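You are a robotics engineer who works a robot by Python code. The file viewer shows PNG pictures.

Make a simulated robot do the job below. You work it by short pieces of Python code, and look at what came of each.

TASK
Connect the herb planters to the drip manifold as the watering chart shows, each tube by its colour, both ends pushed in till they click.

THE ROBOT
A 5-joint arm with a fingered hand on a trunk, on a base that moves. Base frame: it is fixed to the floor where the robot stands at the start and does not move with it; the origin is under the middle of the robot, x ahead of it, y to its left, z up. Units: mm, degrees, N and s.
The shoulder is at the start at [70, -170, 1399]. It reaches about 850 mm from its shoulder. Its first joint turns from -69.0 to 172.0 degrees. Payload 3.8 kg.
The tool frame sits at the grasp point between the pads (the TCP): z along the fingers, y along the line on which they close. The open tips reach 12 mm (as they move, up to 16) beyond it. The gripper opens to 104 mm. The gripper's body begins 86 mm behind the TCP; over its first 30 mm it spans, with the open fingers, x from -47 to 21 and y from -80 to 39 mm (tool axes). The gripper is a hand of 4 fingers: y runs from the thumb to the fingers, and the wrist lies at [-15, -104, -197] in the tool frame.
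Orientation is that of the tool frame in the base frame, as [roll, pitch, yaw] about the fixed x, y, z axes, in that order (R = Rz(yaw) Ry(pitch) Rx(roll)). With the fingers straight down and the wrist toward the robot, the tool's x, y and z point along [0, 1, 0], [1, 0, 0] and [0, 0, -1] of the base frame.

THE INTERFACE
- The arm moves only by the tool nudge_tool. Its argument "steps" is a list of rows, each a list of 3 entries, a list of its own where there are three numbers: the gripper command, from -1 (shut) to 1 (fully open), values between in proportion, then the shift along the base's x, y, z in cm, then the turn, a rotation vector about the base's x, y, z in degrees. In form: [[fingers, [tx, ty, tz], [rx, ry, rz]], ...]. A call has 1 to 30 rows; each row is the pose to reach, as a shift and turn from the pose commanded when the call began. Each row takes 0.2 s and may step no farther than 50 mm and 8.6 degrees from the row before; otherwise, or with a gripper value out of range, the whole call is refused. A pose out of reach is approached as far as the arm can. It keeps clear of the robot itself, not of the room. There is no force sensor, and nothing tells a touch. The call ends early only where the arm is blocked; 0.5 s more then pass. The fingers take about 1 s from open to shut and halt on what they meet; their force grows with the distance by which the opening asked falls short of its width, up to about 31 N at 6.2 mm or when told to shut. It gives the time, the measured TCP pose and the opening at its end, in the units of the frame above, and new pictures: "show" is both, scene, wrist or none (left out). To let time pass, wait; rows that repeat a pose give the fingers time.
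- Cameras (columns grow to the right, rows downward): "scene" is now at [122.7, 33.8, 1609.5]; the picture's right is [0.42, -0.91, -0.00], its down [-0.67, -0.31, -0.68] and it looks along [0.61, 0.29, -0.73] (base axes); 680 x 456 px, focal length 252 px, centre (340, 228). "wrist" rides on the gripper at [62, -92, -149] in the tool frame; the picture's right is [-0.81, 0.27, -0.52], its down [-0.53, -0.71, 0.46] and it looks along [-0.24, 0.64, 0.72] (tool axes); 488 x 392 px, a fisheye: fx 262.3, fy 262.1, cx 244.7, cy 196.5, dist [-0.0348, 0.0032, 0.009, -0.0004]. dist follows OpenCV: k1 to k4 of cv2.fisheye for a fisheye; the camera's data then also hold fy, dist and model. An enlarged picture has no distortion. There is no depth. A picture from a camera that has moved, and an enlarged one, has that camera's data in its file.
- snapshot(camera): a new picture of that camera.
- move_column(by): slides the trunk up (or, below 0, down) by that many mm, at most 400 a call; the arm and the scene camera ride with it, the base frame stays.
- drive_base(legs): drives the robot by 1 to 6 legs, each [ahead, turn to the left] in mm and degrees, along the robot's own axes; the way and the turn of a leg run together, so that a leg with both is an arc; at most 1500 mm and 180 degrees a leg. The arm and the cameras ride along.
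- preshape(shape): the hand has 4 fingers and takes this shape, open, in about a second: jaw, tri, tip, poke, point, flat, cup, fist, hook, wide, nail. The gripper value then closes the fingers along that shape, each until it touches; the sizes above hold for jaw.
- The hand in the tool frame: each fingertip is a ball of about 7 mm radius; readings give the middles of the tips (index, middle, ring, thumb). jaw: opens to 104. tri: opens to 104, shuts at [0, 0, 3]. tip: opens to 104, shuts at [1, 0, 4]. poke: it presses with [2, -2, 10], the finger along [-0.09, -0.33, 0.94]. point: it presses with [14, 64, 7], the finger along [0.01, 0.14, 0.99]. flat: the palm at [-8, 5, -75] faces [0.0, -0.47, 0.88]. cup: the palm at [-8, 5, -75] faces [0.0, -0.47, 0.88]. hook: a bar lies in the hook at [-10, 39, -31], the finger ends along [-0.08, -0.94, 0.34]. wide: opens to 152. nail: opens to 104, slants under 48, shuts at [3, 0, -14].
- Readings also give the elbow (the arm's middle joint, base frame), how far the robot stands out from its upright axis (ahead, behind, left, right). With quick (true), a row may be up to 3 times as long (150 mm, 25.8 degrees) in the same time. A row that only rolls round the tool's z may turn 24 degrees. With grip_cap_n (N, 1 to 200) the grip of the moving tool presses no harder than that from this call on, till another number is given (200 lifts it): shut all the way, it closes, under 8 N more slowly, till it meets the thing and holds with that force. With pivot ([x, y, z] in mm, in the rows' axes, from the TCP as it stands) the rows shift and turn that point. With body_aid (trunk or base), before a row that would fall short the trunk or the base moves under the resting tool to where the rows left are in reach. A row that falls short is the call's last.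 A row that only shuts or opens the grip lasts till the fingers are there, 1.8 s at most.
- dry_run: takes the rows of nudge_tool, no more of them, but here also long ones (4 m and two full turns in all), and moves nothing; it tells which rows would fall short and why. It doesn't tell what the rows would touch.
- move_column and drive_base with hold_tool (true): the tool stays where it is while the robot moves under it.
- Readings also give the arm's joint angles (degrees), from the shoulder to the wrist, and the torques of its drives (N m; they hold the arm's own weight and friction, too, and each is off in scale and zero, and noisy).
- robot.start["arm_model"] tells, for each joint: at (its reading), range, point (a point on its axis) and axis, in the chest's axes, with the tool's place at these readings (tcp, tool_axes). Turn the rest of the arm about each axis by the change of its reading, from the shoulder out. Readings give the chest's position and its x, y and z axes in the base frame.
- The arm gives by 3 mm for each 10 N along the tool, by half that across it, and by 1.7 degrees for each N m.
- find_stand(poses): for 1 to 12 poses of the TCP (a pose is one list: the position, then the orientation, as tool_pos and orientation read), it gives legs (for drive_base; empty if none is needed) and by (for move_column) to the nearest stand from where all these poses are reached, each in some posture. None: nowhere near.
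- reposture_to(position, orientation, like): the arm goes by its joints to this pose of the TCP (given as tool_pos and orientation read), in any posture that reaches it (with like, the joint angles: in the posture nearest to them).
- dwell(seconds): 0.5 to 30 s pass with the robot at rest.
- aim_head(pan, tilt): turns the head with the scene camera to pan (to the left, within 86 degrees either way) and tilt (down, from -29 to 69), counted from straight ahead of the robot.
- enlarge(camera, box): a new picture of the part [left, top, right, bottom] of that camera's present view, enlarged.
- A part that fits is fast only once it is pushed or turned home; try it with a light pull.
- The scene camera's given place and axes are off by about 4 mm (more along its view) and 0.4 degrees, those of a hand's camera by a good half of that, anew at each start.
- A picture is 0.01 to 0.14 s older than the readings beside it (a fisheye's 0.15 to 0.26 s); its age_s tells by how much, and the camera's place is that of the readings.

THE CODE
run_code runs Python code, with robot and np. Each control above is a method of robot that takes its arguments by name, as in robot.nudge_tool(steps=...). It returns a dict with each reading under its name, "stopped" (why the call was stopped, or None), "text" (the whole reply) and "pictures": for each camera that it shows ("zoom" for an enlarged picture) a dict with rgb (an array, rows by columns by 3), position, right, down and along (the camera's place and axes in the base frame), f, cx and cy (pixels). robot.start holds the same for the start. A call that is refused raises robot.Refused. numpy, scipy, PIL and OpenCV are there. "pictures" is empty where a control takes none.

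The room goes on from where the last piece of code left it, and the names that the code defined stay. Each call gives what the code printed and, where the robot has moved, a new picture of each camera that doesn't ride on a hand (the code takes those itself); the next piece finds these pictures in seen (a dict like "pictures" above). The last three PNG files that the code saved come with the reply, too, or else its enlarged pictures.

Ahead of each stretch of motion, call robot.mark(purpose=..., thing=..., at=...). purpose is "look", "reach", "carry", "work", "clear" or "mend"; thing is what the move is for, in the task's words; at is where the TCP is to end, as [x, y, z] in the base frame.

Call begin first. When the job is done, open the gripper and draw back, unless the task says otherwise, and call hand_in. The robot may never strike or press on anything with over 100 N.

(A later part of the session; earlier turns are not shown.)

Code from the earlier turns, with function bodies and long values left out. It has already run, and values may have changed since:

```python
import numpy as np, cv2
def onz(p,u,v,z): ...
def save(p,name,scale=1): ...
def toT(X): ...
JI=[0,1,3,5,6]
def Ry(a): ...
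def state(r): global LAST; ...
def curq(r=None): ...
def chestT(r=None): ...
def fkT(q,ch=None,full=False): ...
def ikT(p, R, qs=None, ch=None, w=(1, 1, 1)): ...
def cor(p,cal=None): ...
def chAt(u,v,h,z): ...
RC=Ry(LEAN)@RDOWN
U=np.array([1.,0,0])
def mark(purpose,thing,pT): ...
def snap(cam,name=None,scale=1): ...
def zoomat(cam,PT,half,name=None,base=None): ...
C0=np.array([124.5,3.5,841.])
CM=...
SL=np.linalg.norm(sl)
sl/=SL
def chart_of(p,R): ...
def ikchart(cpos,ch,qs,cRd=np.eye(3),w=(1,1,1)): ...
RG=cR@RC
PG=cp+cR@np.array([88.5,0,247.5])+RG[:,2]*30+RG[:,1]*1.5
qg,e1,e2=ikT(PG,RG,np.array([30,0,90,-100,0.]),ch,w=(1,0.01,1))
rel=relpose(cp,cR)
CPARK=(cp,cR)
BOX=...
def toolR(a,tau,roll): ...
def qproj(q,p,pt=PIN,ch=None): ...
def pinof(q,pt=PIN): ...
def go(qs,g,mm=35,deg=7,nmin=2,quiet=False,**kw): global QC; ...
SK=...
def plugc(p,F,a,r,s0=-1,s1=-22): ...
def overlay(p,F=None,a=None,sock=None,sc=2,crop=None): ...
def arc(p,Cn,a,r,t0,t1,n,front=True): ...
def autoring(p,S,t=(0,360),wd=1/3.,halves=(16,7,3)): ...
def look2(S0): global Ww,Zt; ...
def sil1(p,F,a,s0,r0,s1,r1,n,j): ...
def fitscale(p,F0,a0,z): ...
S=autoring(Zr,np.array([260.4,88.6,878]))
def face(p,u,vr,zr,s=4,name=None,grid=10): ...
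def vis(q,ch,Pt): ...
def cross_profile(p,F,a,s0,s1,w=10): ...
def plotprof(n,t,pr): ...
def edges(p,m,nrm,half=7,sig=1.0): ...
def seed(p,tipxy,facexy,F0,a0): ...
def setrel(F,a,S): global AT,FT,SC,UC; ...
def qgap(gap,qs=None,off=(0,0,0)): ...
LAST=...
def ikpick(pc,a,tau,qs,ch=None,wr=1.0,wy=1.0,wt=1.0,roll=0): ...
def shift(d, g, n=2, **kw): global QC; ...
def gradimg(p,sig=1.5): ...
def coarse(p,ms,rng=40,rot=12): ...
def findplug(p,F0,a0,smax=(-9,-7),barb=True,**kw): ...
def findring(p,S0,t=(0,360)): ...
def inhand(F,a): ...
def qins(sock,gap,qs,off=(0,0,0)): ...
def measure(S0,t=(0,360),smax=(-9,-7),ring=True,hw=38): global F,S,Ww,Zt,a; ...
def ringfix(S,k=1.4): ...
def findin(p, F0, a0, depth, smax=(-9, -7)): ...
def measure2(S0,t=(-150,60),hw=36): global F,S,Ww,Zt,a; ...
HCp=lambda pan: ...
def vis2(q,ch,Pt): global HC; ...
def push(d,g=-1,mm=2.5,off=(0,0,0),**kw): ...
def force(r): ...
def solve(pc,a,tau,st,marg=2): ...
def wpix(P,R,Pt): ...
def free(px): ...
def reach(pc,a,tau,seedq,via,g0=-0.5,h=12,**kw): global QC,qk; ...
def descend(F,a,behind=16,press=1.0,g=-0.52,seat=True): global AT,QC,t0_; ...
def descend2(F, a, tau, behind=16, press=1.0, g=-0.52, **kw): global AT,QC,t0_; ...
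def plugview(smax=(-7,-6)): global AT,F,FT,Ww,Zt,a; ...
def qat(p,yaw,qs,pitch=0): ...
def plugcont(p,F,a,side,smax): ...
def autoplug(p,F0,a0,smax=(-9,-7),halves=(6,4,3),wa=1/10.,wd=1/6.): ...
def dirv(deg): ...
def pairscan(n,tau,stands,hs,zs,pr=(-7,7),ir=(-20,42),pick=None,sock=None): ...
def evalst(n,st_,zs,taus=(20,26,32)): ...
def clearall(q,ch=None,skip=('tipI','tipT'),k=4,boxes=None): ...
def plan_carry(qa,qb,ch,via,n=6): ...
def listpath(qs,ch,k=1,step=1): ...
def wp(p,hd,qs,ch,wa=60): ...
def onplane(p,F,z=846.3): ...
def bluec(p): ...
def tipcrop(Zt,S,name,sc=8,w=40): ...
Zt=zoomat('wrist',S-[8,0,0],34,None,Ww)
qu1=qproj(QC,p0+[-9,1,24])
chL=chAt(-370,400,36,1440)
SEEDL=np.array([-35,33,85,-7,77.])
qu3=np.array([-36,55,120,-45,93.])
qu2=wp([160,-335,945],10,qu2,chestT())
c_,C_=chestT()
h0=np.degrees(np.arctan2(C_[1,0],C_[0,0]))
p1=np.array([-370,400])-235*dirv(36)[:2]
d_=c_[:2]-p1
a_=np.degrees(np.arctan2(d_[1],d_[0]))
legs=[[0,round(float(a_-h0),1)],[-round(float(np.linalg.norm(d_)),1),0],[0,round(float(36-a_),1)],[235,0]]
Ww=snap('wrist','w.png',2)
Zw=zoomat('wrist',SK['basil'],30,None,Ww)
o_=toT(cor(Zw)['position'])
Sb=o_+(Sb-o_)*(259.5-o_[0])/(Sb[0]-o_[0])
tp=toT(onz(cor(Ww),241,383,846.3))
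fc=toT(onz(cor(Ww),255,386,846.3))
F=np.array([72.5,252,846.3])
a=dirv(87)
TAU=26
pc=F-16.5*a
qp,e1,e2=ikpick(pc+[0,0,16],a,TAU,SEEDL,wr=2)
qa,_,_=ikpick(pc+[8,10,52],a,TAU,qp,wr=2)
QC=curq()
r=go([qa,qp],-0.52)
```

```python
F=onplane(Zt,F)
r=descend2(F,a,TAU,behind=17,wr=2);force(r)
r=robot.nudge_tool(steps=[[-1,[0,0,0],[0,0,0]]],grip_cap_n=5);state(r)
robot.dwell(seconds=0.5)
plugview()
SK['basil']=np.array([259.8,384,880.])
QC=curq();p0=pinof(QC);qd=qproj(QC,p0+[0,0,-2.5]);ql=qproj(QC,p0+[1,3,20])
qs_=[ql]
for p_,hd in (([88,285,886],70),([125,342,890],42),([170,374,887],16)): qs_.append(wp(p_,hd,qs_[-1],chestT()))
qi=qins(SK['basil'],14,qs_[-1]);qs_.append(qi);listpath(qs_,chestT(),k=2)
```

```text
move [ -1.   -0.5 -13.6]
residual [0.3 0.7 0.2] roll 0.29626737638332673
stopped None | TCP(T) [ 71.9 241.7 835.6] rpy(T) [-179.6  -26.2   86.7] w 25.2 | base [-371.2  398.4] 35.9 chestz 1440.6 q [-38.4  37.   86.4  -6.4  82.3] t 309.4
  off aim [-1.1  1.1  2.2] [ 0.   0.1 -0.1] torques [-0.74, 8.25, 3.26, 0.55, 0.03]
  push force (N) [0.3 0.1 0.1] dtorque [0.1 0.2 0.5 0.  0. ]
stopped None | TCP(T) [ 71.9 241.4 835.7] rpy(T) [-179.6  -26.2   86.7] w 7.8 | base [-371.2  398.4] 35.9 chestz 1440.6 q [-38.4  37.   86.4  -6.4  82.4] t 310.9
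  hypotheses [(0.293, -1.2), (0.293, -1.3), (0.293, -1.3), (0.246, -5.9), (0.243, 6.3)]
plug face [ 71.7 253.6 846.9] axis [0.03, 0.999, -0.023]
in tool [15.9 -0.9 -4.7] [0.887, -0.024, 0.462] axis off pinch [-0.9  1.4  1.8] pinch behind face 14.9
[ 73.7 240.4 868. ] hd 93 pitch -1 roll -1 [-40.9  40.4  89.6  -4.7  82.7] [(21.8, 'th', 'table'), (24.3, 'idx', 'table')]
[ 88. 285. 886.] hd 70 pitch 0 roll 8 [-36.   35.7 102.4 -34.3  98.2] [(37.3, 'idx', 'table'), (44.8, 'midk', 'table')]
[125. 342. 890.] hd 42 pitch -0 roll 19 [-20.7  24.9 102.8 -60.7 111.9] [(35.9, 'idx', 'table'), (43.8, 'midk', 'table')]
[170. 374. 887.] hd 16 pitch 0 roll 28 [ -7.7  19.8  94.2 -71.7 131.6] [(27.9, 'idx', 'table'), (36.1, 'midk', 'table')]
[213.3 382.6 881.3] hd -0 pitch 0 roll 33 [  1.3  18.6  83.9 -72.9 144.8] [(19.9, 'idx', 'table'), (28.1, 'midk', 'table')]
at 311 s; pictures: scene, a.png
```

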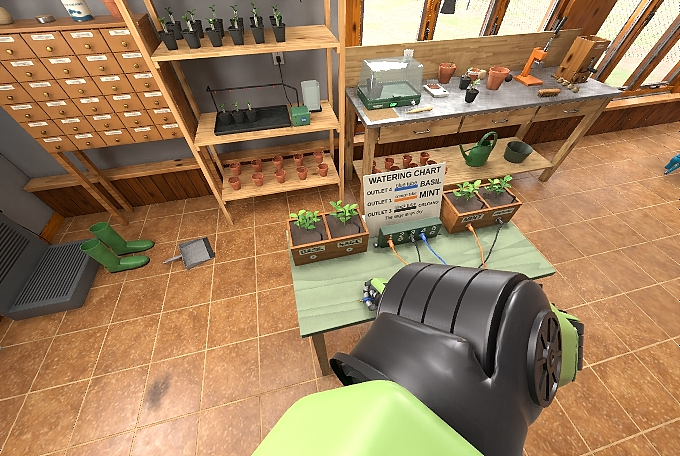

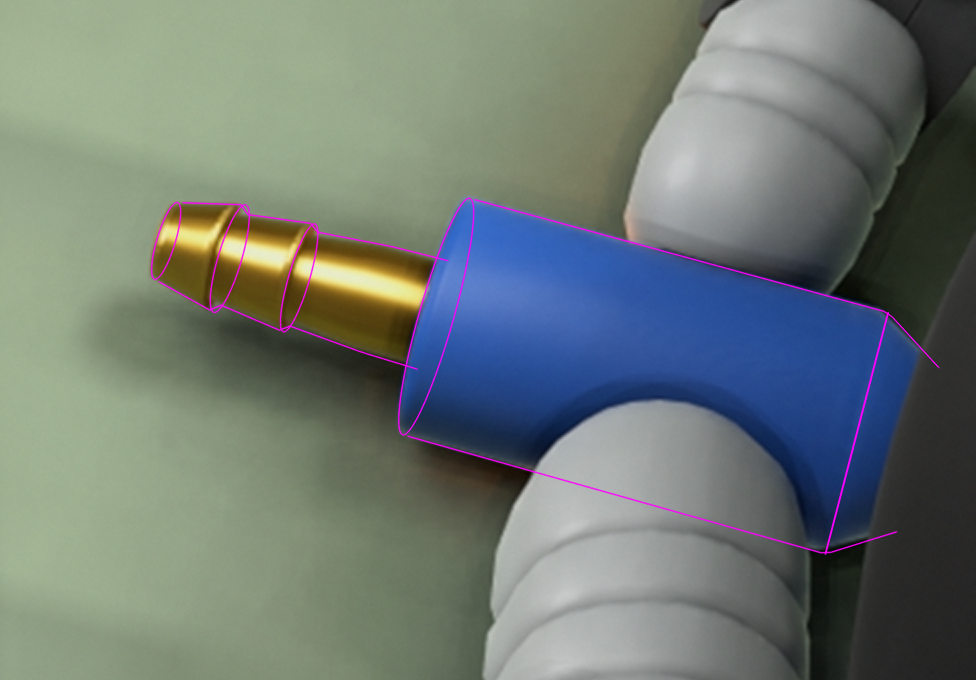

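```python
qs_=[ql]
for p_,hd in (([88,280,897],72),([125,338,908],44),([170,372,897],17)): qs_.append(wp(p_,hd,qs_[-1],chestT()))
qi=qins(SK['basil'],14,qs_[-1]);qs_.append(qi)
r=go([qd],-1,mm=3,quiet=True,grip_cap_n=11)
if 4<LAST['width']<11:
    mark('carry','blue tube, end for the basil planter',fkT(qi)[0])
    r=go(qs_,-1,mm=20,deg=6)
    robot.dwell(seconds=1.0)
    Ww=snap('wrist','w.png',2)
    measure(SK['basil'])
```

```text
stopped None | TCP(T) [ 71.8 241.7 834.1] rpy(T) [-179.7  -26.3   86.4] w 7.4 | base [-371.2  398.4] 35.9 chestz 1441.5 q [-38.1  36.8  85.9  -6.3  82.4] t 312.1
  off aim [-1.1 -0.   2. ] [ 0.1 -0.3  0.2] torques [-0.8, 7.29, 2.34, 0.16, 0.03]
27 rows; least clearance (11.5, 'th', 'table') at row 0 [ 72.  239.  843.9]
stopped None | TCP(T) [216.5 389.  870.6] rpy(T) [-144.1  -22.3  -16.6] w 6.0 | base [-371.2  398.4] 35.9 chestz 1441.4 q [  1.   18.6  84.1 -72.6 144.7] t 318.0
  off aim [-0.   0.3 -0.7] [ 0.  -0.1  0.3] torques [7.79, 5.95, 4.75, 0.37, -0.01]
  hypotheses [(0.292, -4.0), (0.292, -4.0), (0.292, -4.0), (0.252, -11.0), (0.218, 7.3)]
plug face [230.9 383.7 880.5] axis [0.997, -0.006, 0.072]
  median residual px 0.12 n 93
ring [261.3 383.8 880.8]
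in tool [17.9 -1.2 -3.2] [0.913, -0.052, 0.404] axis off pinch [-1.7  1.4  4. ] pinch behind face 17.3
tip to socket [14.5  0.2 -0.9]
at 319 s; pictures: scene, w.png, a.png
```

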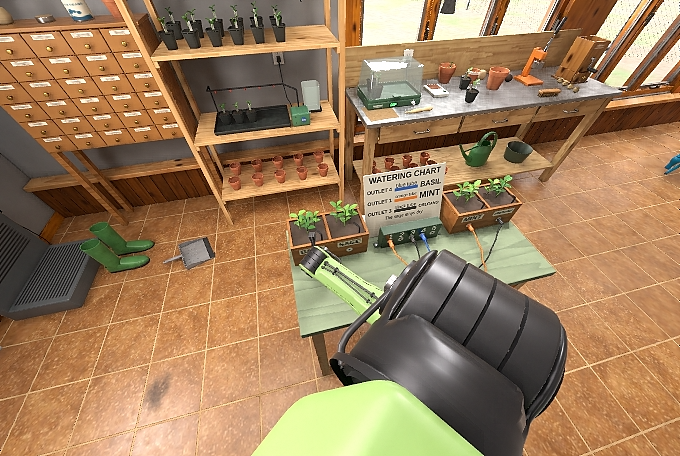

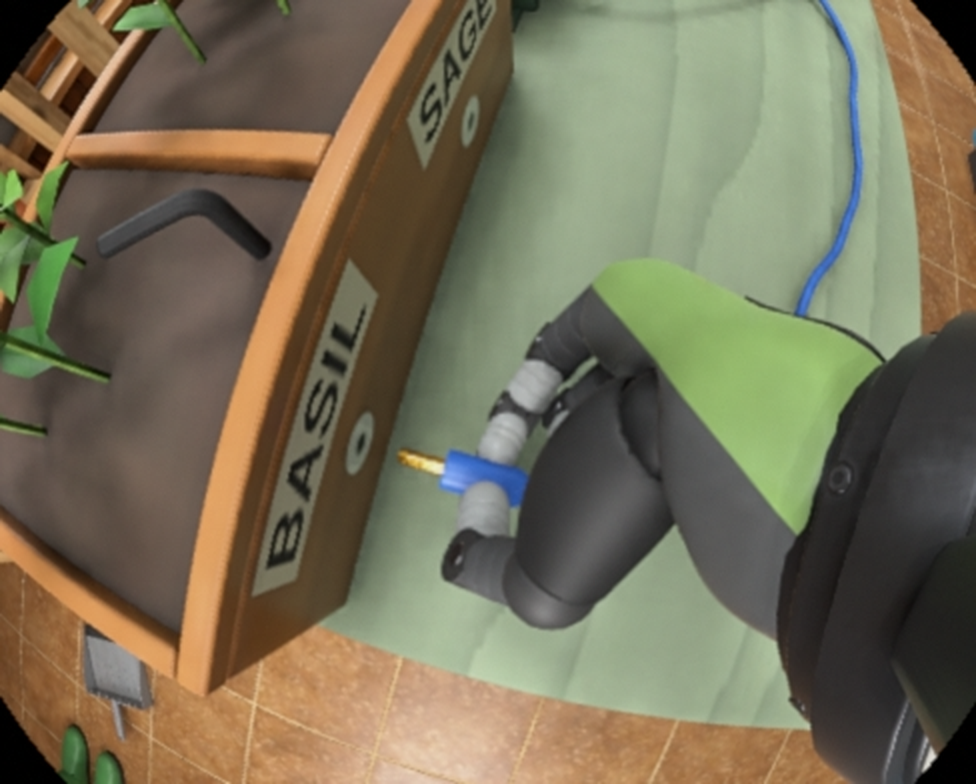

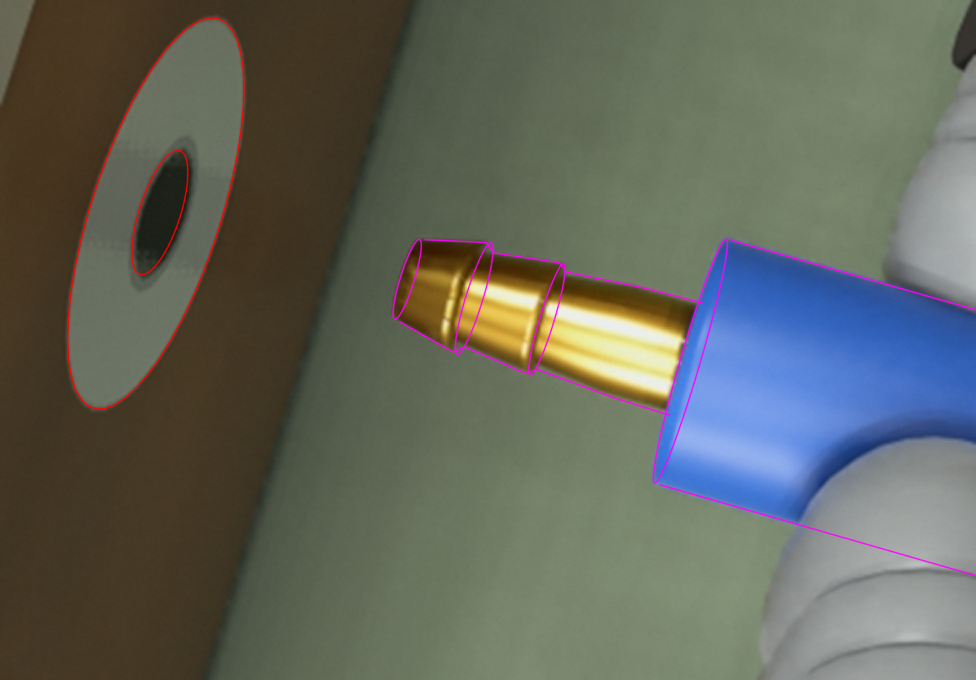

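```python
setrel(F,a,S);OFF=(0,0.1,0.5)
r=go([qgap(3.2,off=OFF)],-1,mm=4,deg=3)
robot.dwell(seconds=0.5)
measure(S)
```

```text
in tool [17.9 -1.2 -3.2] [0.913, -0.052, 0.404] tip to socket [14.5  0.2 -0.9]
4 rows; least clearance (21.2, 'idx', 'table') at row 0 [220.7 389.8 870.8]
stopped None | TCP(T) [227.7 390.  871.5] rpy(T) [-148.7  -19.2  -14.9] w 6.0 | base [-371.2  398.4] 35.9 chestz 1441.4 q [  6.   18.5  79.7 -78.  141.3] t 320.1
  off aim [-1.1  0.5 -0.7] [ 0.1 -0.2  0.1] torques [8.65, 6.11, 5.48, 0.37, 0.03]
  hypotheses [(0.267, 0.2), (0.267, 0.3), (0.265, -2.1), (0.232, -8.6), (0.215, 6.8)]
plug face [242.5 384.  881. ] axis [1.0, -0.001, -0.004]
  median residual px 0.1 n 93
ring [261.3 383.5 879.7]
in tool [18.1 -0.3 -4.3] [0.912, -0.051, 0.407] axis off pinch [-1.2  2.4  3. ] pinch behind face 17.0
tip to socket [ 2.9 -0.5 -1.2]
at 321 s; pictures: scene, a.png
```

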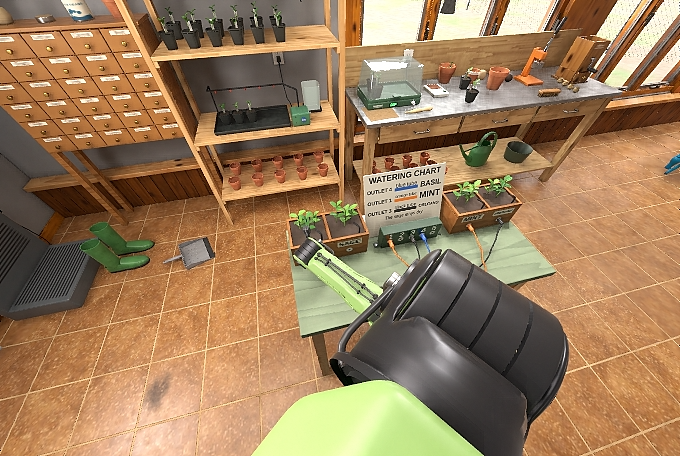

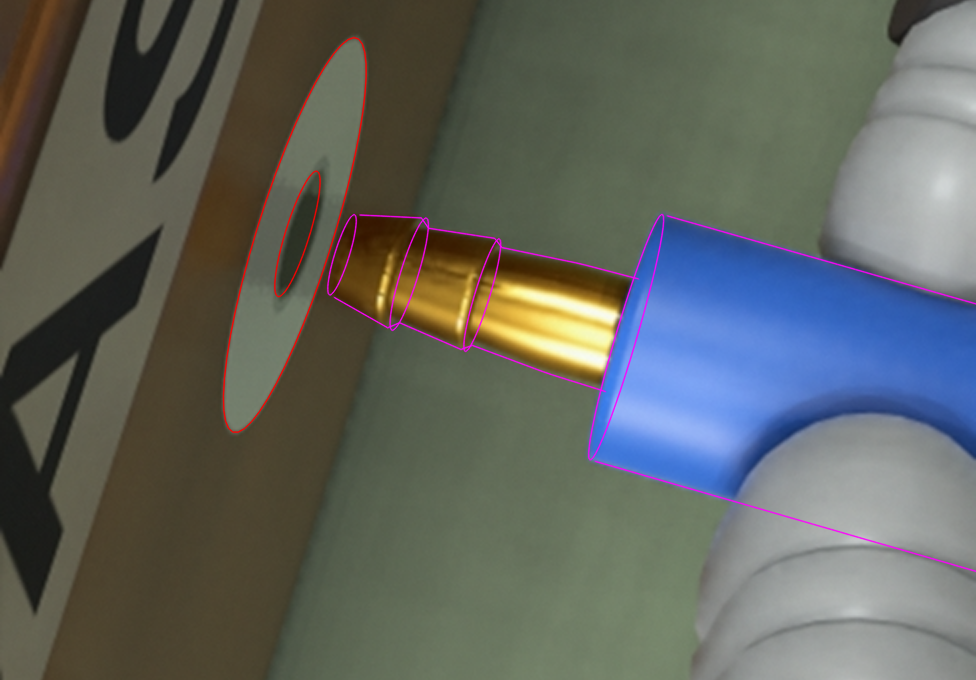

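```python
setrel(F,a,S);t0_=np.array(LAST['joint torques'])[JI]
mark('work','blue tube, plug into the basil planter',fkT(qgap(-16))[0])
r=go([qgap(1.2,off=OFF),qgap(-2.5,off=OFF)],-1,mm=2,deg=2);force(r)
robot.dwell(seconds=0.5)
measure2(S)
```

```text
in tool [18.1 -0.3 -4.3] [0.912, -0.051, 0.407] tip to socket [ 2.9 -0.5 -1.2]
4 rows; least clearance (17.2, 'th', 'plL') at row 3 [234.4 389.2 871.2]
stopped None | TCP(T) [232.3 387.7 870.7] rpy(T) [-148.7  -19.3  -14.9] w 6.0 | base [-371.2  398.4] 35.9 chestz 1441.4 q [  6.6  18.7  78.4 -77.3 141.1] t 321.7
  off aim [-2.1 -1.5 -0.5] [ 0.2 -0.1  0.1] torques [9.95, 7.38, 5.38, 0.19, 0.04]
  push force (N) [-0.5 -1.5  2. ] dtorque [ 1.3  1.3 -0.1 -0.2  0. ]
  median residual px 0.03 n 153
plug face [246.9 383.8 879.2] axis [1.0, 0.01, -0.028]
  median residual px 0.13 n 93
ring [261.1 384.4 879.2]
in tool [17.1 -1.6 -2.6] [0.9, -0.048, 0.433] axis off pinch [-2.   1.   4.3] pinch behind face 17.0
face to socket [14.2  0.6 -0. ] tip to socket [-1.7  0.4  0.4]
at 322 s; pictures: scene, a.png, b.png
```

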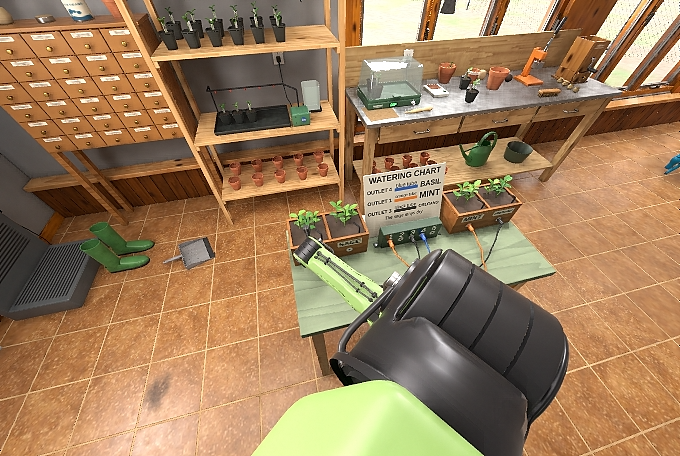

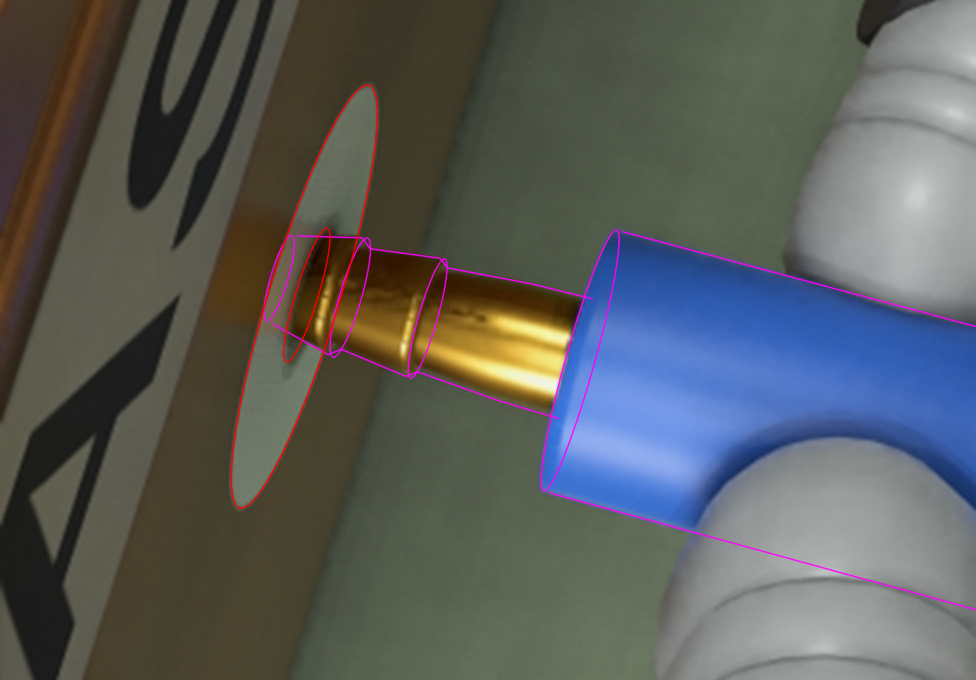

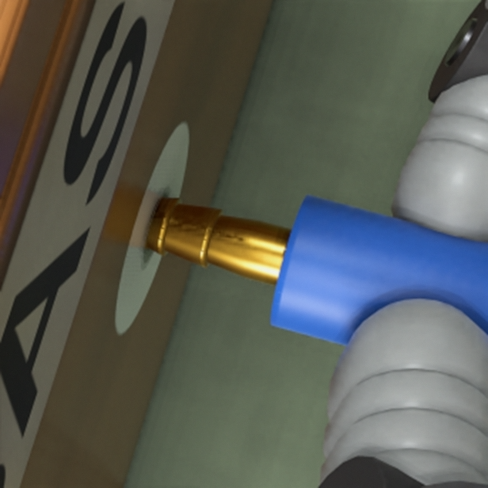

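```python
t0_=np.array(LAST['joint torques'])[JI]
r=push(8,grip_cap_n=17);f_=force(r)
if f_[0]<8 and LAST['width']>3:
    r=push(15,grip_cap_n=26);force(r)
robot.dwell(seconds=0.5)
Ww=snap('wrist');Zt=zoomat('wrist',S-[8,0,0],34,None,Ww);save(Zt,'b.png',2)
```

```text
stopped None | TCP(T) [241.8 388.9 871. ] rpy(T) [-149.   -19.5  -14.5] w 4.8 | base [-371.2  398.4] 35.9 chestz 1441.4 q [  8.   18.9  76.6 -76.7 140.3] t 323.5
  off aim [-0.5 -0.2 -0.3] [ 0.1 -0.2  0.4] torques [10.62, 7.94, 6.06, 0.92, 0.11]
  push force (N) [ 4.2  1.  -1.4] dtorque [0.7 0.6 0.7 0.7 0.1]
stopped None | TCP(T) [250.9 387.5 869. ] rpy(T) [-149.5  -19.3  -14.7] w 4.4 | base [-371.3  398.5] 35.9 chestz 1441.2 q [ 10.1  19.1  73.3 -76.  139.7] t 325.3
  off aim [-6.1 -1.4 -2.4] [-0.   0.1 -0. ] torques [14.15, 12.4, 6.72, 2.0, 0.45]
  push force (N) [13.6 -2.2 -1.5] dtorque [4.2 5.  1.3 1.8 0.4]
at 326 s; pictures: scene, b.png
```

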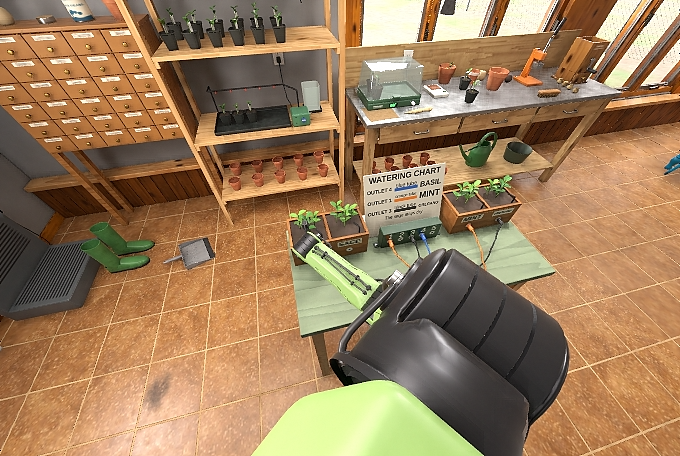

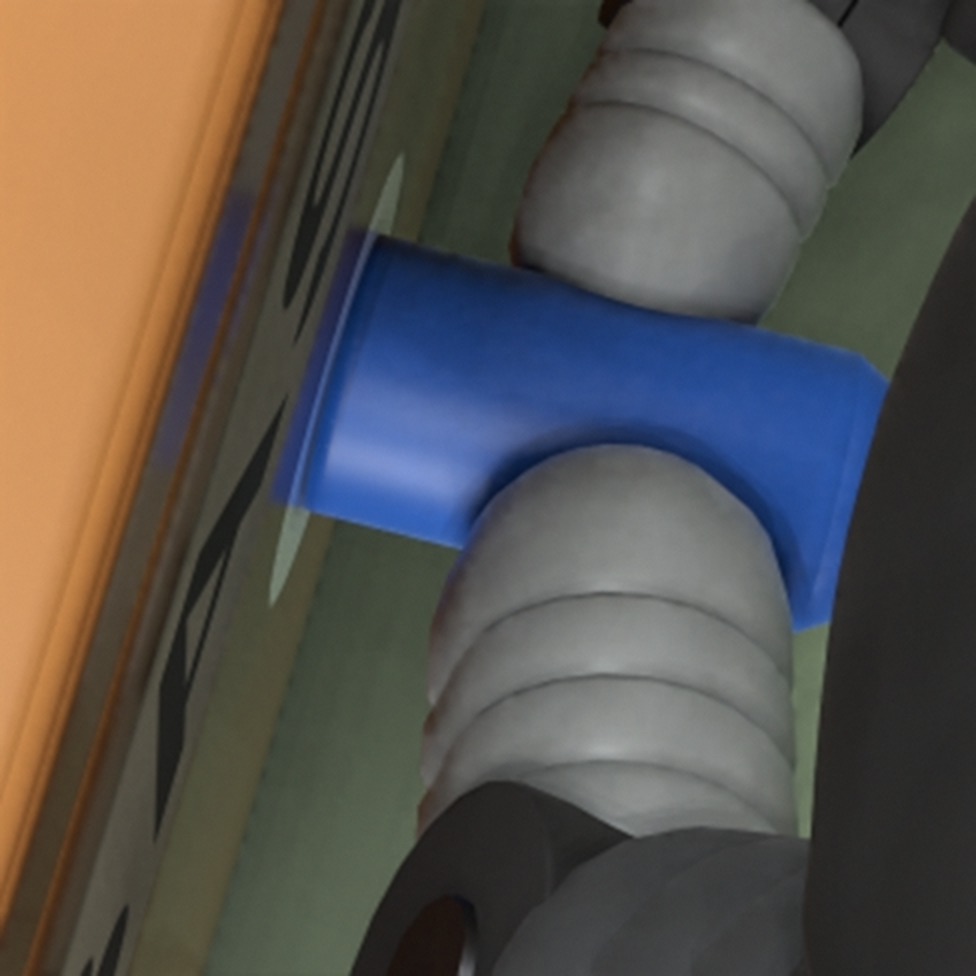

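```python
r=push(-11.5,mm=4);force(r)
robot.dwell(seconds=0.5)
Ww=snap('wrist','w.png',2);Zt=zoomat('wrist',S-[8,0,0],34,None,Ww);save(Zt,'b.png',2)
```

```text
stopped None | TCP(T) [247.9 388.9 868.7] rpy(T) [-149.1  -19.6  -14.6] w 3.7 | base [-371.2  398.5] 35.9 chestz 1440.7 q [  9.   19.   75.2 -76.2 140.1] t 326.9
  off aim [ 6.  -0.6 -3.4] [ 0.1 -0.2  0.2] torques [7.53, 5.4, 4.7, -0.52, 0.0]
  push force (N) [-4.4  0.  -0.2] dtorque [-2.4 -2.  -0.7 -0.7 -0. ]
at 327 s; pictures: scene, w.png, b.png
```

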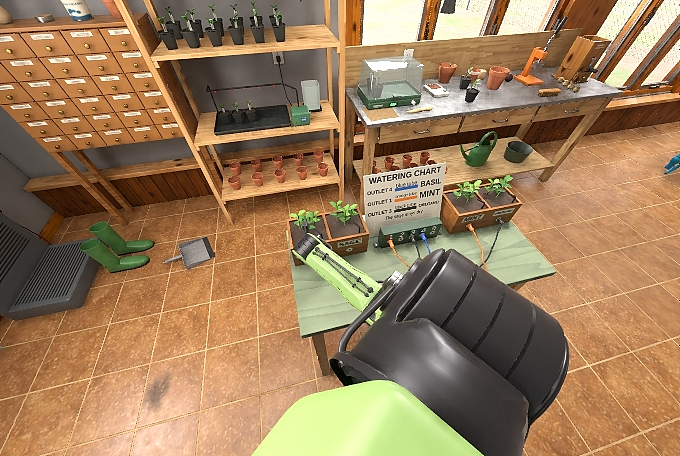

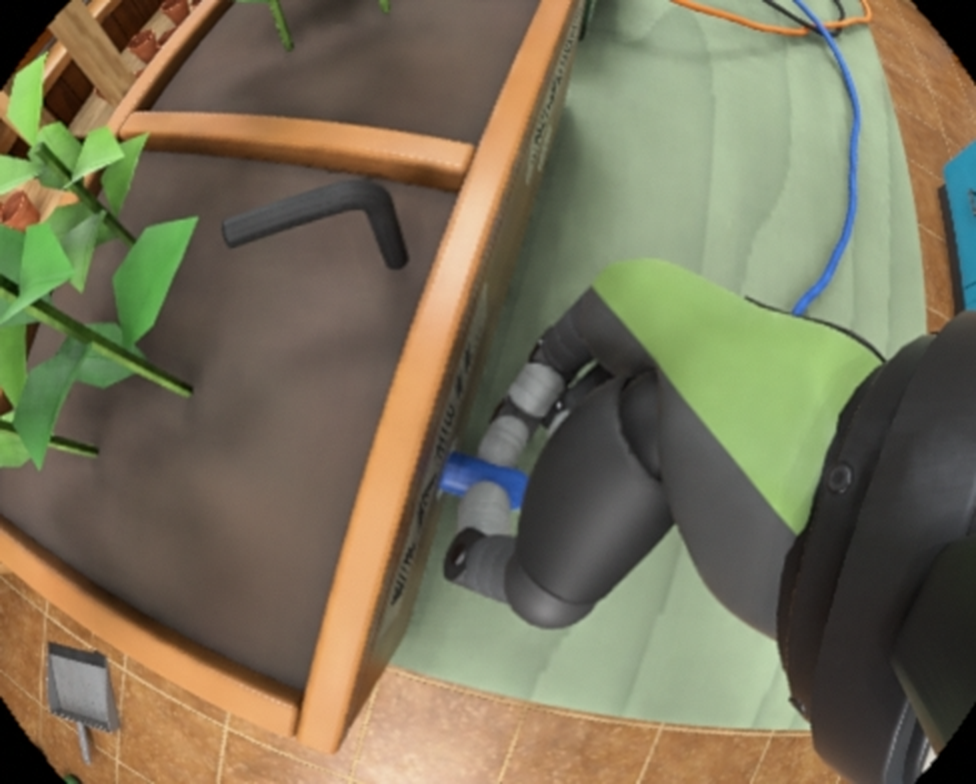

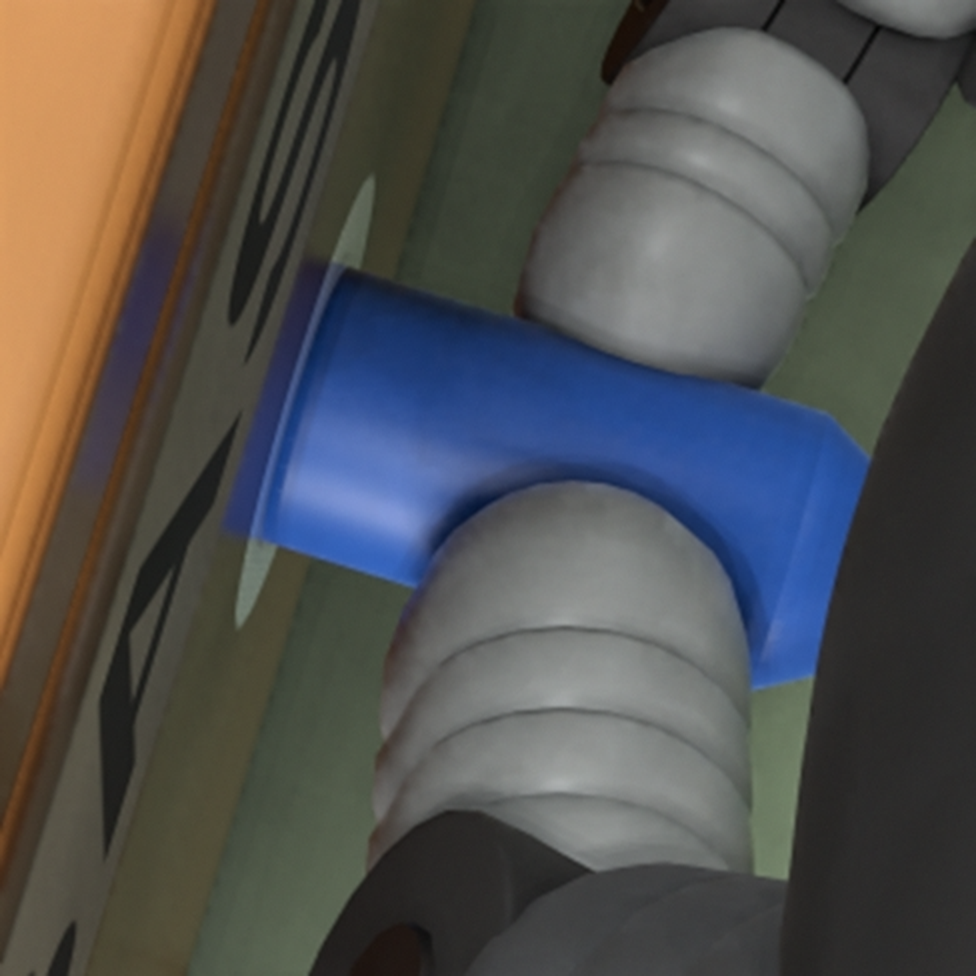

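```python
mark('clear','blue tube at the basil planter',np.array([130,385,990]))
r=push(4,g=-0.52,mm=4)
QC=curq();p0=pinof(QC)
qu1=qproj(QC,p0+[-10,-5,24]);qu2=wp([140,380,1000],0,qu1,chestT(),wa=30);listpath([QC,qu1,qu2],chestT(),k=2)
r=go([qu1,qu2],lambda n:list(np.linspace(-0.52,0.0,n)))
robot.dwell(seconds=0.5)
Ww=snap('wrist','w.png',2);Ss=snap('scene');Zs=zoomat('scene',np.array([200,0,870]),90,'s.png',Ss)
Zw=zoomat('wrist',np.array([170,0,850]),60,'z.png',Ww)
```

```text
stopped None | TCP(T) [250.6 388.7 870.7] rpy(T) [-149.2  -19.5  -14.6] w 14.1 | base [-371.4  398.4] 35.9 chestz 1440.0 q [  9.5  19.   74.6 -76.3 140. ] t 328.2
  off aim [1.5 0.2 0.7] [ 0.1 -0.2  0.2] torques [9.58, 6.93, 4.92, 0.21, 0.09]
[245.1 383.4 882.1] hd -0 pitch -0 roll 29 [  9.5  19.   74.6 -76.3 140. ] [(2.7, 'th', 'plL'), (6.0, 'idx', 'plL')]
[235.1 378.4 906.1] hd 1 pitch 0 roll 28 [  6.9  20.1  82.5 -82.1 139.9] [(13.0, 'th', 'plL'), (15.6, 'idx', 'plL')]
[ 140.  380. 1000.] hd 0 pitch 0 roll 28 [  -5.    20.3  117.  -105.6  144.6] [(116.7, 'idx', 'plL'), (125.0, 'th', 'plL')]
6 rows; least clearance (9.2, 'th', 'plL') at row 0 [242.7 384.7 888.2]
stopped None | TCP(T) [143.3 385.7 986.8] rpy(T) [-150.4  -19.7  -14. ] w 51.1 | base [-371.2  398.4] 35.9 chestz 1440.0 q [  -5.    20.3  116.9 -105.5  144.3] t 330.1
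  off aim [-0.6 -0.5 -1.1] [-0.1  0.1  0.3] torques [5.89, 5.53, 5.04, 0.28, 0.08]
at 331 s; pictures: scene, w.png, s.png, z.png
```

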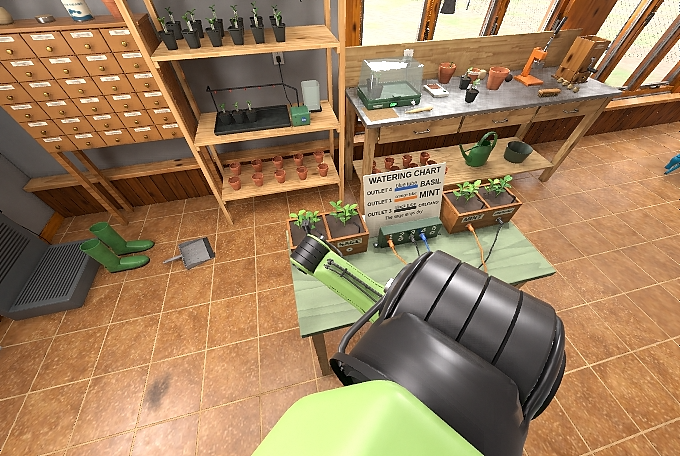

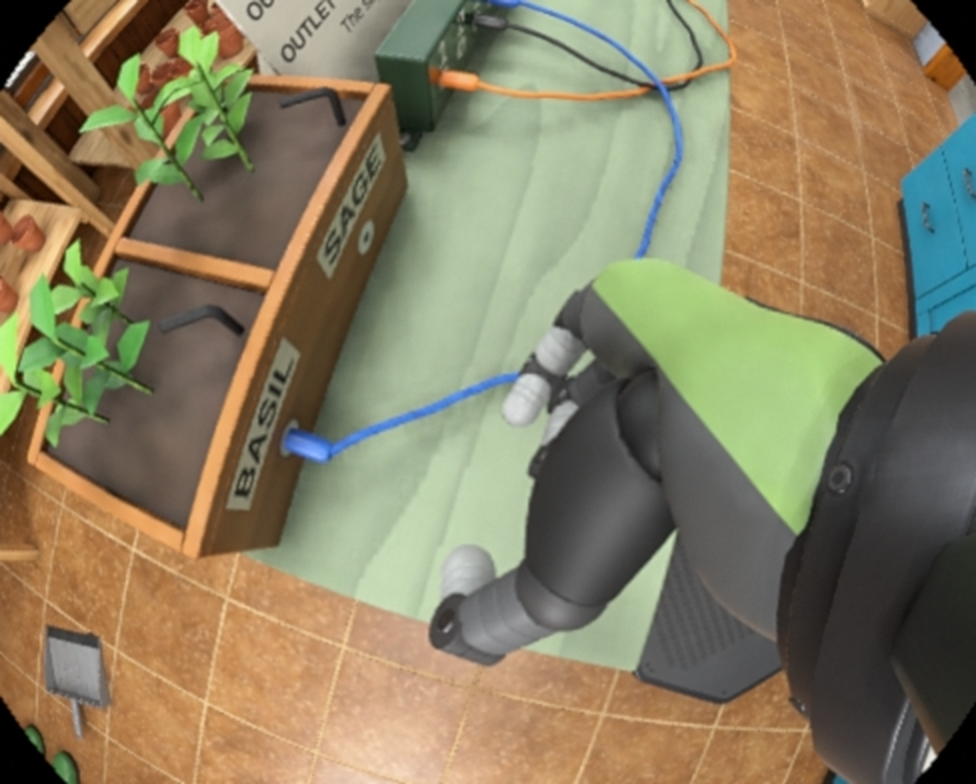

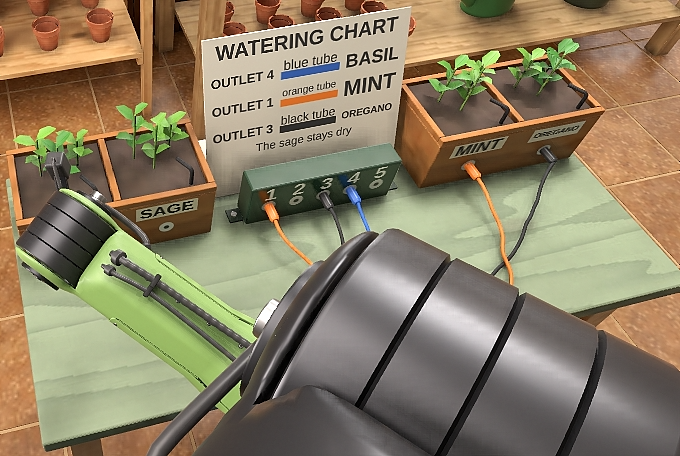

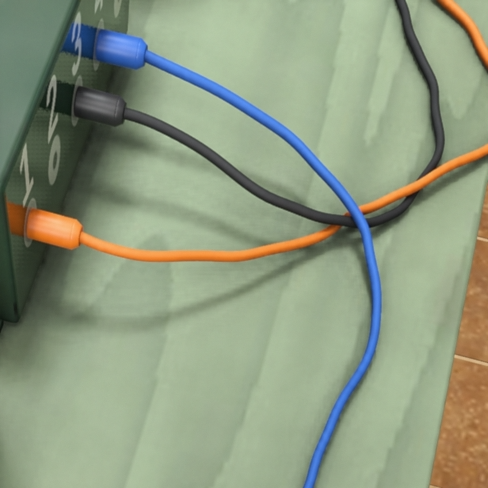

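```python
print('CPARK',CPARK,'PG',PG,'RG',RG,'qg',qg,'C0',C0,'rel',rel[0],np.round(rel[1],3),np.round(RC,3))
for i,nm_ in enumerate(['W9','W12','W13']): save(globals()[nm_],'c%d.png'%i,1.5)
```

```text
CPARK (array([319.6,   3. , 840.5]), array([[ 1., -0.,  0.],
       [ 0.,  1., -0.],
       [-0.,  0.,  1.]])) PG [ 200.9    6.3 1059.8] RG [[-0.   0.9 -0.3]
 [ 1.   0.  -0. ]
 [ 0.  -0.3 -0.9]] qg [  24.     0.6  107.4 -114.4   -1.4] C0 [124.5   3.5 841. ] rel [  4.9  17.2 231.4] [[ 0.   1.  -0. ]
 [ 0.9 -0.  -0.4]
 [-0.4 -0.  -0.9]] [[ 0.   0.9 -0.3]
 [ 1.   0.   0. ]
 [ 0.  -0.3 -0.9]]
at 331 s; pictures: c0.png, c1.png, c2.png
```

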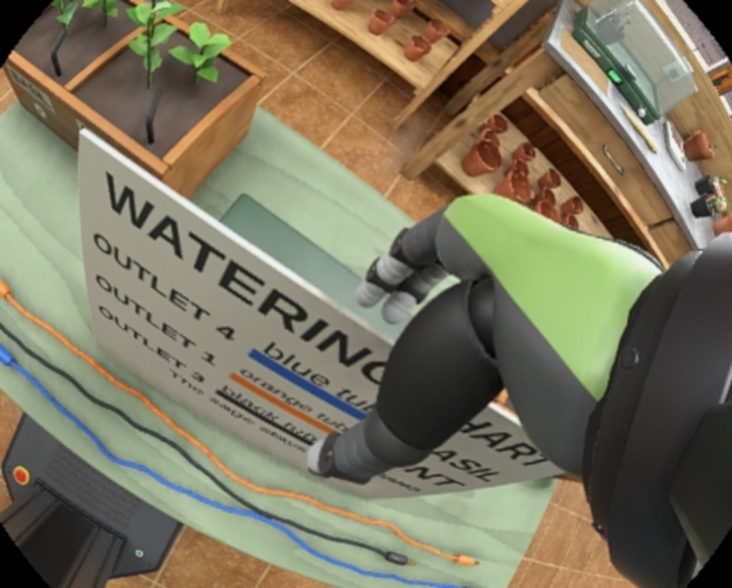

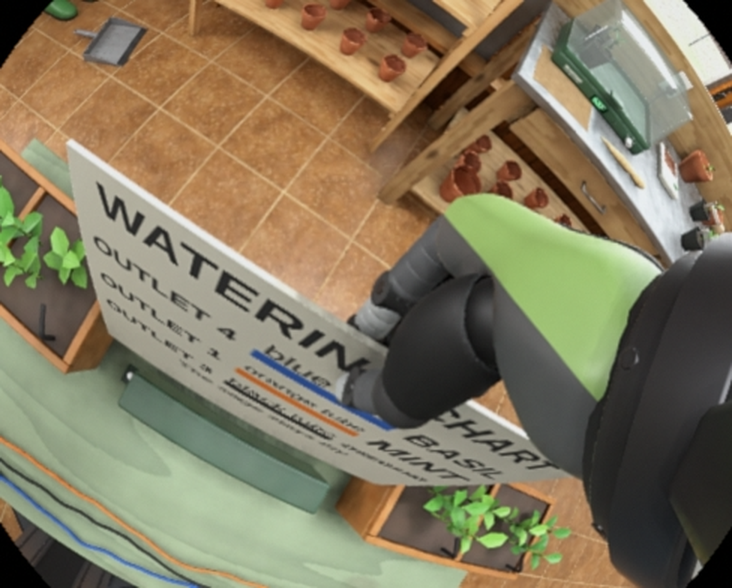

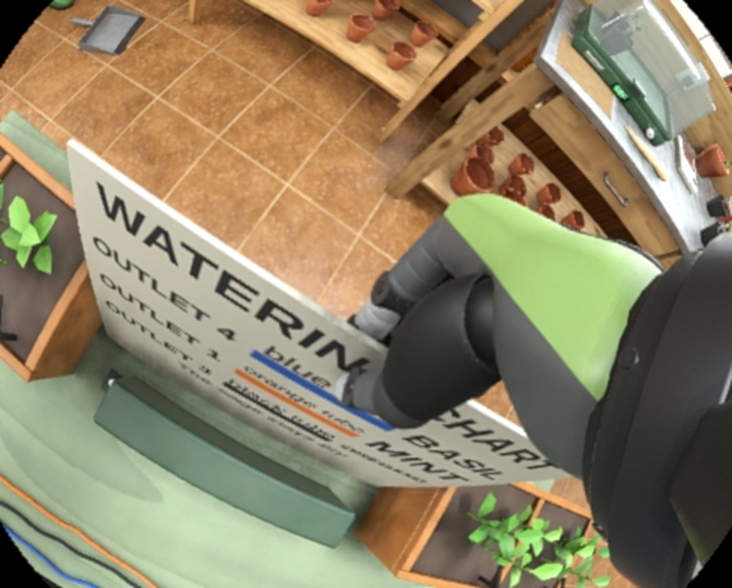

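```python
for nm_,xy,zz in (('stack',(356,220),852),('blue front',(378,300),845),('blue',(362,372),843),('blue',(310,480),843),('black',(438,130),843),('orange',(480,152),850),('black mid',(260,192),852),('orange mid',(230,256),858),('blue mid',(290,140),868)):
    print(nm_,toT(onz(cor(Zw),*xy,zz)))
print(toT(cor(Zw)['position']))
for bu in (-299,-320):
  for nm_,cp_,zs_ in (('park',[319.6,3,840.5],(1330,1370,1400)),('park up',[319.6,3,935],(1425,1465,1485)),('mid up',[200,3,935],(1425,1465,1485)),('near up',[86,3,905],(1425,1465,1485)),('final',[86,3,852],(1425,1465,1485))):
    for z_ in zs_:
        q_,e1,e2=ikchart(np.array(cp_,float),chAt(bu,162,0,z_),np.array([40,0,60,-90,0.]));print(bu,nm_,z_,q_,e1,e2)
print(CM,SL,sl)
```

```text
stack [ 88.6   3.4 852. ]
blue front [ 64.1  47.3 845. ]
blue [ 63.4  96.  843. ]
blue [ 78.  171.4 843. ]
black [ 50.4 -92.  843. ]
orange [ 24.7 -72.5 850. ]
black mid [147.5   0.6 852. ]
orange mid [153.7  57.  858. ]
blue mid [139.  -21.3 868. ]
[ 144.2  390.4 1169. ]
-299 park 1330 [ 74.5   0.7  24.  -86.5  -0.6] [-0. -0. -0.] [ 0.4 -0.   0.1]
-299 park 1370 [ 75.6   0.7  13.6 -77.1  -0.6] [-0. -0.  0.] [ 0.4 -0.1  0.1]
-299 park 1400 [ 73.8   0.7  11.3 -72.4  -0.6] [-0. -0.  0.] [ 0.4 -0.7  0. ]
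-299 park up 1425 [ 74.5   0.7  24.  -86.5  -0.6] [-0. -0. -0.] [ 0.4 -0.   0.1]
-299 park up 1465 [ 75.6   0.7  13.5 -77.   -0.6] [-0. -0.  0.] [ 0.4 -0.1  0.1]
-299 park up 1485 [ 74.6   0.7  11.5 -73.6  -0.6] [-0. -0.  0.] [ 0.4 -0.5  0. ]
-299 mid up 1425 [  55.8    0.6   63.1 -114.7   -1.1] [ 0.1 -0.  -0. ] [0.2 7.8 0.6]
-299 mid up 1465 [  42.6    0.7   82.6 -113.3   -0.4] [-0. -0. -0.] [ 0.1 -0.   0. ]
-299 mid up 1485 [  41.     0.7   81.4 -110.4   -0.4] [-0. -0.  0.] [ 0.1 -0.   0. ]
-299 near up 1425 [  59.     0.6   39.9 -114.7   -1.9] [ 0.2 -0.  -0.1] [ 0.6 27.8  1.3]
-299 near up 1465 [  49.9    0.6   53.2 -114.7   -1.9] [ 0.2 -0.  -0.1] [ 0.5 23.5  1.4]
-299 near up 1485 [  44.4    0.5   62.  -114.7   -1.8] [ 0.2 -0.  -0.2] [ 0.4 20.3  1.4]
-299 final 1425 [  46.4    0.5   58.7 -114.7   -1.9] [ 0.2 -0.  -0.1] [ 0.4 21.5  1.4]
-299 final 1465 [  18.8    0.8  106.3 -113.2   -0.1] [ 0.  0. -0.] [-0.  0. -0.]
-299 final 1485 [  17.2    0.7  104.2 -109.5   -0.1] [ 0.  0. -0.] [-0.  0. -0.]
-320 park 1330 [ 80.4   0.7  11.1 -77.3  -0.6] [-0. -0.  0.] [ 0.5 -2.2  0. ]
-320 park 1370 [ 76.7   0.7  11.1 -73.   -0.5] [-0. -0.  0.] [ 0.4 -2.8 -0. ]
-320 park 1400 [ 73.9   0.7  11.  -69.5  -0.5] [-0. -0.  0.] [ 0.4 -3.5 -0. ]
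-320 park up 1425 [ 80.3   0.7  11.1 -77.3  -0.6] [-0. -0.  0.] [ 0.5 -2.2  0. ]
-320 park up 1465 [ 76.7   0.7  11.1 -73.   -0.5] [-0. -0.  0.] [ 0.4 -2.8 -0. ]
-320 park up 1485 [ 74.8   0.7  11.1 -70.7  -0.5] [-0. -0.  0.] [ 0.4 -3.2 -0. ]
-320 mid up 1425 [  51.     0.7   74.5 -114.7   -0.6] [ 0. -0. -0.] [0.2 1.2 0.2]
-320 mid up 1465 [  46.     0.7   75.8 -109.9   -0.4] [-0. -0. -0.] [ 0.2 -0.   0. ]
-320 mid up 1485 [  44.5    0.7   74.5 -107.    -0.4] [-0. -0. -0.] [ 0.2 -0.   0. ]
-320 near up 1425 [  58.     0.6   44.6 -114.7   -1.8] [ 0.2 -0.  -0.1] [ 0.5 24.1  1.2]
-320 near up 1465 [  48.2    0.6   59.3 -114.7   -1.7] [ 0.2 -0.  -0.1] [ 0.4 19.2  1.3]
-320 near up 1485 [  41.6    0.5   70.  -114.7   -1.7] [ 0.2  0.  -0.2] [ 0.2 15.1  1.3]
-320 final 1425 [  44.1    0.5   65.8 -114.7   -1.7] [ 0.2 -0.  -0.1] [ 0.3 16.8  1.3]
-320 final 1465 [  21.9    0.7  101.4 -111.4   -0.2] [ 0.  0. -0.] [-0.  0. -0.]
-320 final 1485 [  20.4    0.7   99.2 -107.7   -0.1] [-0. -0.  0.] [ 0. -0.  0.]
{'TL': array([ 88.5, 159.8, 247.5]), 'TR': array([  87.9, -159.3,  245.9]), 'BL': array([  0.6, 160.1,   1.8]), 'BR': array([   0.3, -159.9,    0.8]), 'bTL': array([ 66.1,  42. , 184.8]), 'bTR': array([ 66. , -50.9, 184.5]), 'bBL': array([ 62. ,  41.6, 173.4]), 'bBR': array([ 61.9, -51.1, 173.1]), 'kBL': array([32. , 41.6, 89.4]), 'kBR': array([ 31.9, -51.4,  89.1])} 262.8469136208375 [0.3 0.  0.9]
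at 331 s; pictures: none, as the robot has not moved
```

```python
def chartclear(cp_,cR_):
    # least gap between the foot plate and the manifold / the plugs / the planters
    g=np.array([[x,y,0] for x in np.linspace(0,126,43) for y in np.linspace(-160.5,160.5,33)])@cR_.T+cp_
    out=[]
    for nm_,(lo,hi) in (('man',([260,-140,840],[304,140,921])),('plugs',([232,-50,872],[260,95,886.5])),('plL',BOX['plL']),('plR',BOX['plR'])):
        out.append((nm_,round(float(np.linalg.norm(np.maximum(np.maximum(np.array(lo)-g,g-np.array(hi)),0),axis=1).min()),1)))
    return out
for bu in (-305,-315):
    ch_=chAt(bu,162,0,1485);q_=np.array([74,0.7,14,-77,-0.6])
    for uf,zf,th in ((320,940,-3),(255,936,-4),(190,926,-6),(134,915,-8),(105,887,-7),(90,870,-4),(89,852,0)):
        q_,e1,e2=ikchart(np.array([uf,3.3,zf]),ch_,q_,cRd=Ry(th));cp_,cR_=chart_of(*fkT(q_,ch_));print(bu,uf,q_,e2,cp_,chartclear(cp_,cR_))
PGP=CPARK[0]+(PG-C0)+[0,0,0];print(PGP)
for bu in (-305,-310,-315):
    print(bu,ikT(PGP,RC,np.array([74,0.7,14,-77,-0.6]),chAt(bu,162,0,1385)))
```

```text
-305 320 [ 64.3   0.6  35.4 -84.7  -0.5] [ 0.3 -0.   0.1] [320.    3.3 940. ] [('man', 24.3), ('plugs', 80.2), ('plL', 12.2), ('plR', 16.8)]
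-305 255 [  46.4    0.6   71.7 -102.1   -0.3] [ 0.2 -0.   0. ] [255.    3.3 936. ] [('man', 14.9), ('plugs', 49.3), ('plL', 12.2), ('plR', 16.8)]
-305 190 [  33.1    0.7   95.6 -110.8   -0.2] [ 0. -0.  0.] [190.    3.3 926. ] [('man', 12.2), ('plugs', 43.7), ('plL', 12.2), ('plR', 16.8)]
-305 134 [  22.1    0.8  112.8 -114.7   -0.1] [-0.  -0.2  0. ] [134.    3.3 914.8] [('man', 11.7), ('plugs', 41.9), ('plL', 12.2), ('plR', 16.8)]
-305 105 [  16.4    0.8  114.8 -112.3   -0. ] [-0.1  0.  -0. ] [105.    3.3 887. ] [('man', 29.9), ('plugs', 15.9), ('plL', 29.5), ('plR', 31.8)]
-305 90 [  15.9    0.8  111.2 -111.1   -0. ] [-0.  0. -0.] [ 90.    3.3 870. ] [('man', 44.3), ('plugs', 16.3), ('plL', 43.1), ('plR', 44.6)]
-305 89 [  18.6    0.7  102.1 -108.8   -0.1] [ 0. -0.  0.] [ 89.    3.3 852. ] [('man', 45.0), ('plugs', 26.2), ('plL', 43.7), ('plR', 45.2)]
-315 320 [ 69.4   0.6  24.4 -78.9  -0.5] [ 0.4 -0.   0.1] [320.    3.2 940. ] [('man', 24.3), ('plugs', 80.2), ('plL', 12.2), ('plR', 16.7)]
-315 255 [  48.3    0.6   68.  -100.3   -0.3] [ 0.2 -0.   0. ] [255.    3.3 936. ] [('man', 14.9), ('plugs', 49.3), ('plL', 12.2), ('plR', 16.8)]
-315 190 [  34.5    0.7   92.9 -109.5   -0.2] [ 0.1 -0.   0. ] [190.    3.3 926. ] [('man', 12.1), ('plugs', 43.6), ('plL', 12.2), ('plR', 16.8)]
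-315 134 [  23.6    0.8  110.2 -113.8   -0.1] [-0.  0. -0.] [134.    3.3 915. ] [('man', 11.5), ('plugs', 41.8), ('plL', 12.2), ('plR', 16.8)]
-315 105 [  17.8    0.8  112.6 -111.5   -0. ] [-0.  0. -0.] [105.    3.3 887. ] [('man', 29.9), ('plugs', 15.9), ('plL', 29.6), ('plR', 31.8)]
-315 90 [  17.3    0.7  109.  -110.4   -0. ] [-0.  0. -0.] [ 90.    3.3 870. ] [('man', 44.3), ('plugs', 16.3), ('plL', 43.1), ('plR', 44.6)]
-315 89 [  20.1    0.7   99.7 -107.9   -0.1] [ 0. -0.  0.] [ 89.    3.3 852. ] [('man', 45.0), ('plugs', 26.2), ('plL', 43.7), ('plR', 45.2)]
[ 396.     5.8 1059.3]
-305 (array([ 63.2,   0.1,  37.2, -83.4,  -0.1]), array([ 0.,  0., -0.]), array([ 0. , -0.1,  0.1]))
-310 (array([ 65.2,   0.1,  32.9, -81.1,  -0.1]), array([ 0.,  0., -0.]), array([ 0. , -0.1,  0.1]))
-315 (array([ 67.8,   0.1,  27.4, -78.2,  -0.1]), array([ 0.,  0., -0.]), array([ 0. , -0.1,  0.1]))
at 331 s; pictures: none, as the robot has not moved
```

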